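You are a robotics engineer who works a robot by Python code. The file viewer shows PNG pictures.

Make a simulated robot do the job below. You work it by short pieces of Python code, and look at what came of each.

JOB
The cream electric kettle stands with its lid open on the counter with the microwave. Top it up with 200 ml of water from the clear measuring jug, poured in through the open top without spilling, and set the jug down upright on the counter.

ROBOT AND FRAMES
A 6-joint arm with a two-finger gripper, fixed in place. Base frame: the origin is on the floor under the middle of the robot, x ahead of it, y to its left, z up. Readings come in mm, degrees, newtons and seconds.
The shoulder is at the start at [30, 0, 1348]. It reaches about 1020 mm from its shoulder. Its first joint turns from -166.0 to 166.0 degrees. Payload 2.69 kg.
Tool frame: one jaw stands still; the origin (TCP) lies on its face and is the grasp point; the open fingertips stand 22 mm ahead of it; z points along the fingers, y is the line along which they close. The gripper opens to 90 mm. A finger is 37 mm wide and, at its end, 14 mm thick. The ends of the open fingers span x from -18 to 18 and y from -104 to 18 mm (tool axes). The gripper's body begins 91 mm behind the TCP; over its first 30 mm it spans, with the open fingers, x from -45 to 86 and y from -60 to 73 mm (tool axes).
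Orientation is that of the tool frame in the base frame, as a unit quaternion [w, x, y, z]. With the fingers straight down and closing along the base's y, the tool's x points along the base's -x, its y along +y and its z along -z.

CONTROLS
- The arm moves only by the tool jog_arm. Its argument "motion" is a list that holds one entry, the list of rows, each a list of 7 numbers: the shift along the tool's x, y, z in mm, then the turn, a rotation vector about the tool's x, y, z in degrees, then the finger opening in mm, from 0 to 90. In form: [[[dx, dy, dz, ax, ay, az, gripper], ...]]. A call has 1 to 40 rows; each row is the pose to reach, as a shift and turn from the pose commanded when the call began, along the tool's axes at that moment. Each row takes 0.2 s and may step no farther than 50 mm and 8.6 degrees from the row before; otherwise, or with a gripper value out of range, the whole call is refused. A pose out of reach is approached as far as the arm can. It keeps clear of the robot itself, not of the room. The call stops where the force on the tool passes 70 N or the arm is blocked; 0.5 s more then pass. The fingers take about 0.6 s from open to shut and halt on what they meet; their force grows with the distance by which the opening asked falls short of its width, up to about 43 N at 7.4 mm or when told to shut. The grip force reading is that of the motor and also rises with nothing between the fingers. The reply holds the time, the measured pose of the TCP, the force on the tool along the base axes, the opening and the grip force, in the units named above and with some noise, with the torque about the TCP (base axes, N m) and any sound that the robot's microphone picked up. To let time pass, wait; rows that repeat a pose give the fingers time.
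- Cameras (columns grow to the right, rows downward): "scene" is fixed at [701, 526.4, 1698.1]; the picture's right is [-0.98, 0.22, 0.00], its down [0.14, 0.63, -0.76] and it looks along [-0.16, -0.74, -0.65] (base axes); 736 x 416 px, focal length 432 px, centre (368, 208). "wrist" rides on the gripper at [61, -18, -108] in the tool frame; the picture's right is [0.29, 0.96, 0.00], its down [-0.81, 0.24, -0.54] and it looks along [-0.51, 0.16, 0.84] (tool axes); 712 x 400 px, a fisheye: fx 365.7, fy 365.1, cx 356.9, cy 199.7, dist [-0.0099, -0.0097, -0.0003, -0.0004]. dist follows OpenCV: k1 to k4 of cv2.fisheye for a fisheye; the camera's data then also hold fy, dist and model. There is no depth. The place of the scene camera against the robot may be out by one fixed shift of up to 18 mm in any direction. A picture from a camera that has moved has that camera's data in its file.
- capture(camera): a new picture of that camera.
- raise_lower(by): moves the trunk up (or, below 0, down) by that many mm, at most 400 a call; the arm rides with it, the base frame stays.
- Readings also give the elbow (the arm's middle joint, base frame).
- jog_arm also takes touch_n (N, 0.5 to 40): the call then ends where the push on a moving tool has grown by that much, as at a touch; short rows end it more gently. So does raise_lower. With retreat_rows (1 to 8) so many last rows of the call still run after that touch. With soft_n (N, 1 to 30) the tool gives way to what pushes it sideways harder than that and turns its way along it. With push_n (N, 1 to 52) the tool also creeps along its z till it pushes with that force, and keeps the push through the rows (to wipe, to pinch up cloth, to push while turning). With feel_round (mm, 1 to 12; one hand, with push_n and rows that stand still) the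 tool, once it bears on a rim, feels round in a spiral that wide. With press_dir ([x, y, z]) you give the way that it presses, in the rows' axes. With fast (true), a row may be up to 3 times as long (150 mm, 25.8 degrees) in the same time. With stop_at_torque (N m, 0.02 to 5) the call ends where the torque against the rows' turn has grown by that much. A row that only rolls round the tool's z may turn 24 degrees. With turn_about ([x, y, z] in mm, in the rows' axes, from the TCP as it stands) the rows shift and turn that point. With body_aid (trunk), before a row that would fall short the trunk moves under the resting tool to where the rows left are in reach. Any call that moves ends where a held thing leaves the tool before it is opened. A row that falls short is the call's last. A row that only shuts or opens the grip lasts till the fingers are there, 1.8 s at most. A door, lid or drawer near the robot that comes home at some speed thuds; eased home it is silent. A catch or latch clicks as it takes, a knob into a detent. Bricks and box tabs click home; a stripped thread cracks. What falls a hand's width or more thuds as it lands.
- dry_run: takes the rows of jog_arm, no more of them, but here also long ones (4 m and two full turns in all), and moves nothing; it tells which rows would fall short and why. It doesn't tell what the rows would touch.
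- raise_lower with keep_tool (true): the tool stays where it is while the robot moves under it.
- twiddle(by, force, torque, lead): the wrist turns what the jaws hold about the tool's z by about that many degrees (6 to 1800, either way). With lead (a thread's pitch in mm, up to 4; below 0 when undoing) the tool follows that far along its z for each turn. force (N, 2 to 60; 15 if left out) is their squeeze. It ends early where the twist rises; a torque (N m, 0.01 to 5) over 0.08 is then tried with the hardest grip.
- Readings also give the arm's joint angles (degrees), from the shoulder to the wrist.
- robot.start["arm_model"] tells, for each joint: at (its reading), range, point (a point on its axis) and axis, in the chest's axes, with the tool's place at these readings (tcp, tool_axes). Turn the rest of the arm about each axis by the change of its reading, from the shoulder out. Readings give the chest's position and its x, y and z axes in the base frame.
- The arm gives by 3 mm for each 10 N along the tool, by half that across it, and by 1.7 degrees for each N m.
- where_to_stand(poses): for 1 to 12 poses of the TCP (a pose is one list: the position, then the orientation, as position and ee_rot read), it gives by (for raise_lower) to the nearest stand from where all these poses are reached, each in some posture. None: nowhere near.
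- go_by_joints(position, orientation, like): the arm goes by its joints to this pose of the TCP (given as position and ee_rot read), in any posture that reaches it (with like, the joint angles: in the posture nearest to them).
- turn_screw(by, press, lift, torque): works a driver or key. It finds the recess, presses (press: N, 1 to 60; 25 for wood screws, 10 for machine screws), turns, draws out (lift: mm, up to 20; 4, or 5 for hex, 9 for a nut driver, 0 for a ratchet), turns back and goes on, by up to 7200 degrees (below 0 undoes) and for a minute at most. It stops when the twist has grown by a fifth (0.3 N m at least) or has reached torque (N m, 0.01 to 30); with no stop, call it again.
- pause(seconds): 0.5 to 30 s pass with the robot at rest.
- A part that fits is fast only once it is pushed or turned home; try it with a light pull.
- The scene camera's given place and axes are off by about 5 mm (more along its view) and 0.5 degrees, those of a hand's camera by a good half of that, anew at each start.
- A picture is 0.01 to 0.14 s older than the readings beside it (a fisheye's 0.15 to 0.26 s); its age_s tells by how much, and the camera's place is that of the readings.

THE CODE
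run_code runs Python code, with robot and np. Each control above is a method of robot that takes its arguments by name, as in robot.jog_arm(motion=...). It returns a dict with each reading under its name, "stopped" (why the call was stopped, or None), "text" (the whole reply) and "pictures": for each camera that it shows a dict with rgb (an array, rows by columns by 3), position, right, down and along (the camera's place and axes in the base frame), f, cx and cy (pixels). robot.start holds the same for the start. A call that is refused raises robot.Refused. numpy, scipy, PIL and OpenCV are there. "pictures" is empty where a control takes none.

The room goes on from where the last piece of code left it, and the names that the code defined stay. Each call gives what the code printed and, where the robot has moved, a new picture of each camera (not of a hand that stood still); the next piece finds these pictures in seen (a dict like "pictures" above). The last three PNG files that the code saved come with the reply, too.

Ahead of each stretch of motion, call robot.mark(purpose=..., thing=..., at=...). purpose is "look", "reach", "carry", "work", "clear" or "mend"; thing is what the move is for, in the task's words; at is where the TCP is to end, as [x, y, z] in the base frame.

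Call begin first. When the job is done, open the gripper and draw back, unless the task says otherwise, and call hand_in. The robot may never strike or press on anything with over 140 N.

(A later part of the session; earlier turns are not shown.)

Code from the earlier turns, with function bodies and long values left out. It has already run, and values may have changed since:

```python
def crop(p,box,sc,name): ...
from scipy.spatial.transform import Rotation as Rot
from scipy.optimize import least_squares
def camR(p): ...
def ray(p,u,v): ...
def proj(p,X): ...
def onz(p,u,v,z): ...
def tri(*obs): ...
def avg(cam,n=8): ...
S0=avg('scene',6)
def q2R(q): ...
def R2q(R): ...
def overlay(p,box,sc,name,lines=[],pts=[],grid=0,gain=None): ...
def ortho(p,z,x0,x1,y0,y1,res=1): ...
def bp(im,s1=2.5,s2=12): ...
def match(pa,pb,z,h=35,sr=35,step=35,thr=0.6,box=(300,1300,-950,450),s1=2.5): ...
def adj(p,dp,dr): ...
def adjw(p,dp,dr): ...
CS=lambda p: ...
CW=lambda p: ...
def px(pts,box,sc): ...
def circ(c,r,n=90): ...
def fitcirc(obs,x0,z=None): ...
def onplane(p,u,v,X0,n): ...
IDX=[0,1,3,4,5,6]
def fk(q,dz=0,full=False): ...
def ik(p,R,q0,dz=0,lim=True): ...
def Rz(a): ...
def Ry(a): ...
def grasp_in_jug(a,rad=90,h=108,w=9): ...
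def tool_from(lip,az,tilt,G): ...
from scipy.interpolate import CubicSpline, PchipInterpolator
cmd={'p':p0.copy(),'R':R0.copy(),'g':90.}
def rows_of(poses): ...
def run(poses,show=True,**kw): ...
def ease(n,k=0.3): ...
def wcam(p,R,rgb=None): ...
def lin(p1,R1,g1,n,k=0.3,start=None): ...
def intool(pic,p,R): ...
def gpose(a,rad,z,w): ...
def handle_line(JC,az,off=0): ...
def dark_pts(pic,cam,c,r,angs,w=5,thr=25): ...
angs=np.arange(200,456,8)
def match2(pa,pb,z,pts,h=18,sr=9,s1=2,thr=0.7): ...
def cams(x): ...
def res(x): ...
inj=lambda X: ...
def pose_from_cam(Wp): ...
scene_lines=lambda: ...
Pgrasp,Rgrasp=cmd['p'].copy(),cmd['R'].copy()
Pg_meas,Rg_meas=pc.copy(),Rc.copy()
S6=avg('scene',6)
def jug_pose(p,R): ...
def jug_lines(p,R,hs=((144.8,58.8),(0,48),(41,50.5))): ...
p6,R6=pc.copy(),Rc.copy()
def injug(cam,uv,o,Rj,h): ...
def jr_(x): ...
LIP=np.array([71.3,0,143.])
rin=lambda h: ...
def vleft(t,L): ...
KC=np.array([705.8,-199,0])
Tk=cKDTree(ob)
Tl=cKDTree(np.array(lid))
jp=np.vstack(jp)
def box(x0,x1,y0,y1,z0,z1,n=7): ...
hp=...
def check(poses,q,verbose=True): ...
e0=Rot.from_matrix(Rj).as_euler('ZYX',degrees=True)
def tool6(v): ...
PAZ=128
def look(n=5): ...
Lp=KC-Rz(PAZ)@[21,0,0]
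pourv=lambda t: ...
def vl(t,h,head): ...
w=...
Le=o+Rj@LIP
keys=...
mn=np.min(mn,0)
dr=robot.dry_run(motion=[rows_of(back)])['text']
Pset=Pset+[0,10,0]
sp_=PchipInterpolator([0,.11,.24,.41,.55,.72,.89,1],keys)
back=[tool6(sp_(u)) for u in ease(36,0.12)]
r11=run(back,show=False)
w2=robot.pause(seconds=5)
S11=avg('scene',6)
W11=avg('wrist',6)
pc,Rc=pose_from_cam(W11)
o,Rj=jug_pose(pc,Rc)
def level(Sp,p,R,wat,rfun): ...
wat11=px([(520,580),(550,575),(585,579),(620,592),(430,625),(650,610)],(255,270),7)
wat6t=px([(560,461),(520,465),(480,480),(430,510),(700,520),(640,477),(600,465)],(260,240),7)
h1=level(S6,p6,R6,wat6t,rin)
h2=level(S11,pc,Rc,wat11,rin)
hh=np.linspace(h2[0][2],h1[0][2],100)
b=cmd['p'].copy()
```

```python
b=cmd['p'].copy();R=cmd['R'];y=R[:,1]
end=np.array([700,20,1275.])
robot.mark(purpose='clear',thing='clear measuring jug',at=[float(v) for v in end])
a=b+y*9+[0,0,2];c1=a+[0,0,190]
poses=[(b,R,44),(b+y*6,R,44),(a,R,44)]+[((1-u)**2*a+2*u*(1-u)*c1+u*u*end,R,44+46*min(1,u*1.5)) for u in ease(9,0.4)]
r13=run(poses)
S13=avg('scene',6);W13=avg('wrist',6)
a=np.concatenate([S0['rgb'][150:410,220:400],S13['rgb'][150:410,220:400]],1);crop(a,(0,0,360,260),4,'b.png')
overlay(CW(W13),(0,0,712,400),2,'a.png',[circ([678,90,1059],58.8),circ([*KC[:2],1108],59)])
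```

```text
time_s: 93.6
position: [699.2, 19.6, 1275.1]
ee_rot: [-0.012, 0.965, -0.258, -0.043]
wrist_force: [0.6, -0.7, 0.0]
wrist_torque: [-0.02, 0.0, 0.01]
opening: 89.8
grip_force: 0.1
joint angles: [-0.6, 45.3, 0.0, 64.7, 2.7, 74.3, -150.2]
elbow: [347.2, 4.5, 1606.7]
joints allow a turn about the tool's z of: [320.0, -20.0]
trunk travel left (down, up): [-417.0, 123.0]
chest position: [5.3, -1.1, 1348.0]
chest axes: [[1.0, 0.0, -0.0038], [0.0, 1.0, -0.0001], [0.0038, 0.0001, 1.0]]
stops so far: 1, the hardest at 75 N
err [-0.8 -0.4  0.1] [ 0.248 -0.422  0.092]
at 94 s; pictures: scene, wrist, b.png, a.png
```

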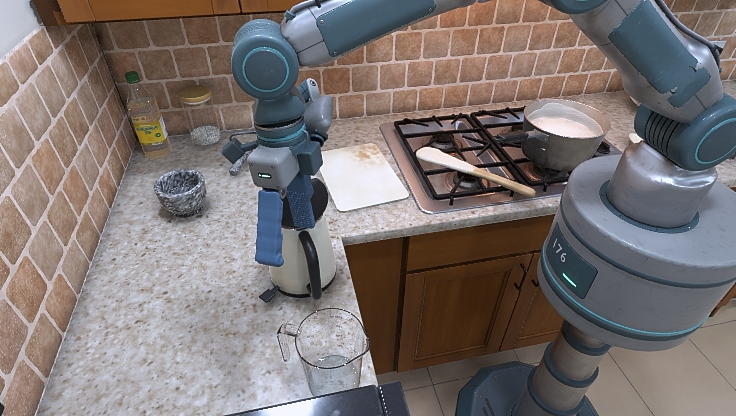

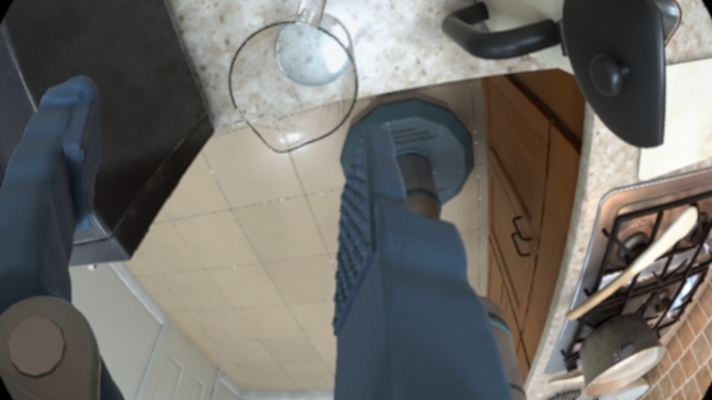

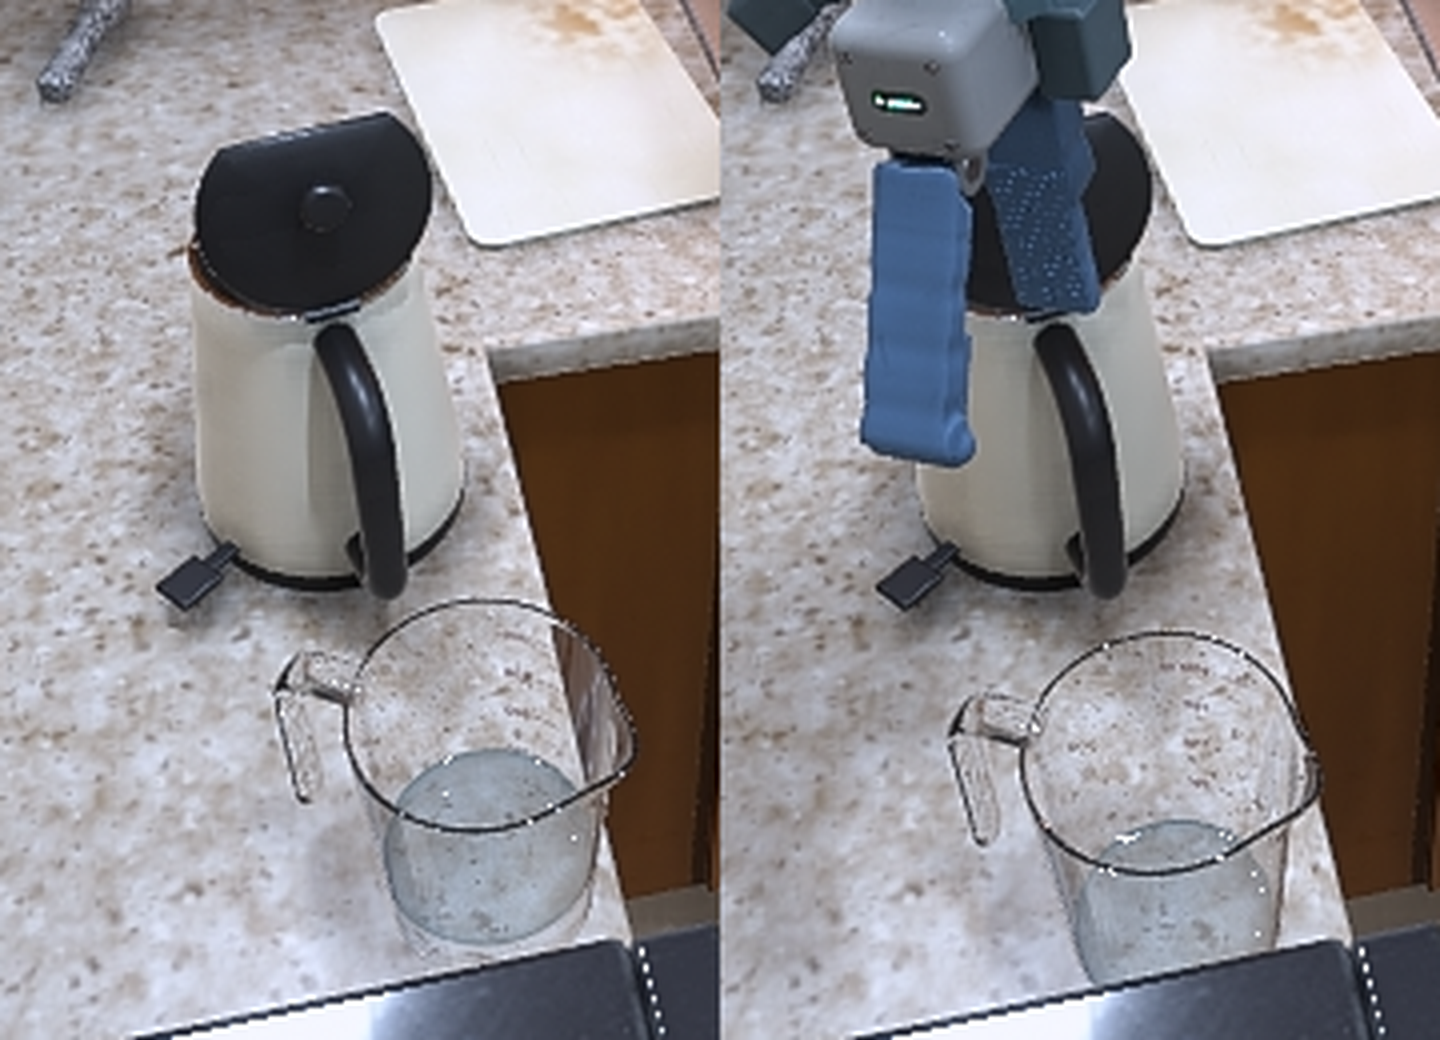

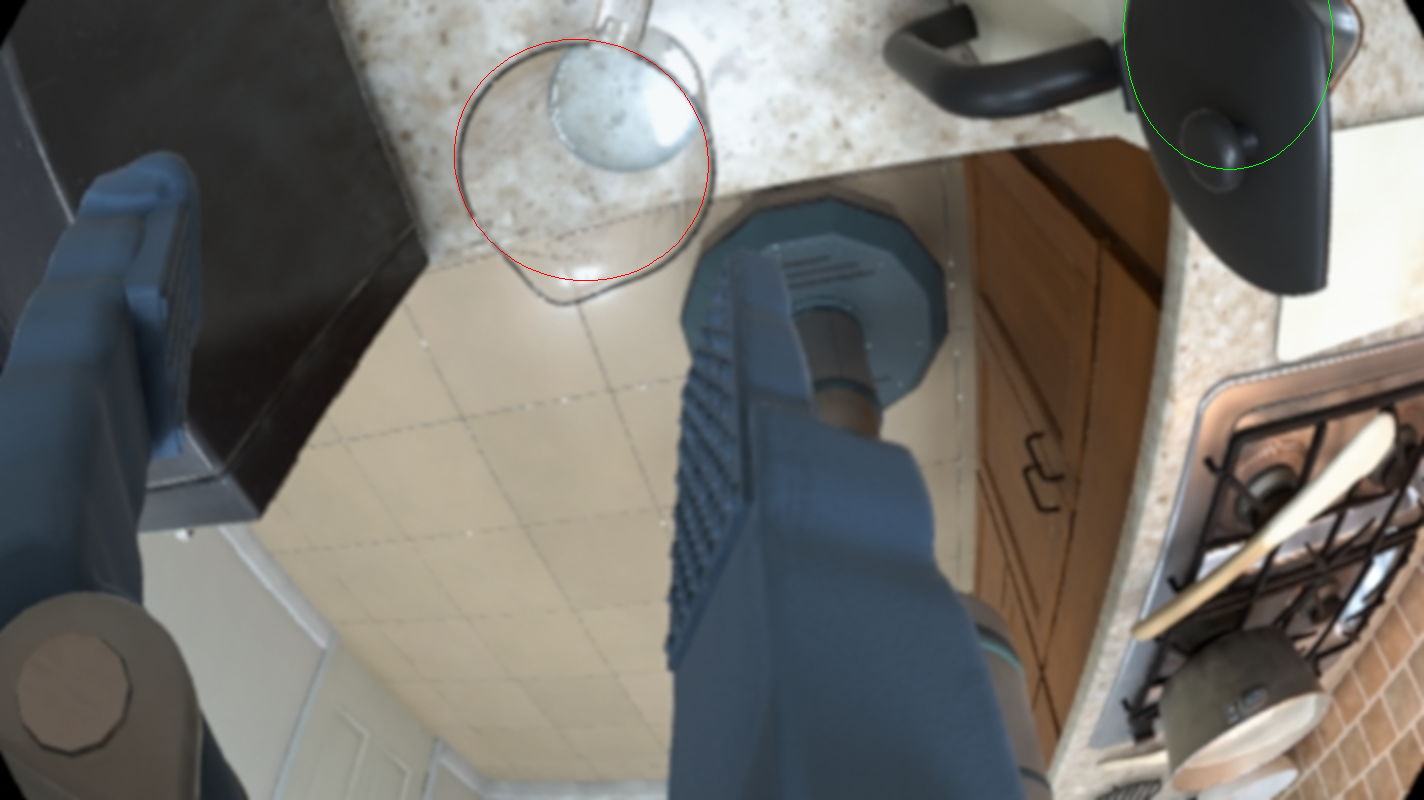

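Request:
hand_in()

```text
Handed in.
```

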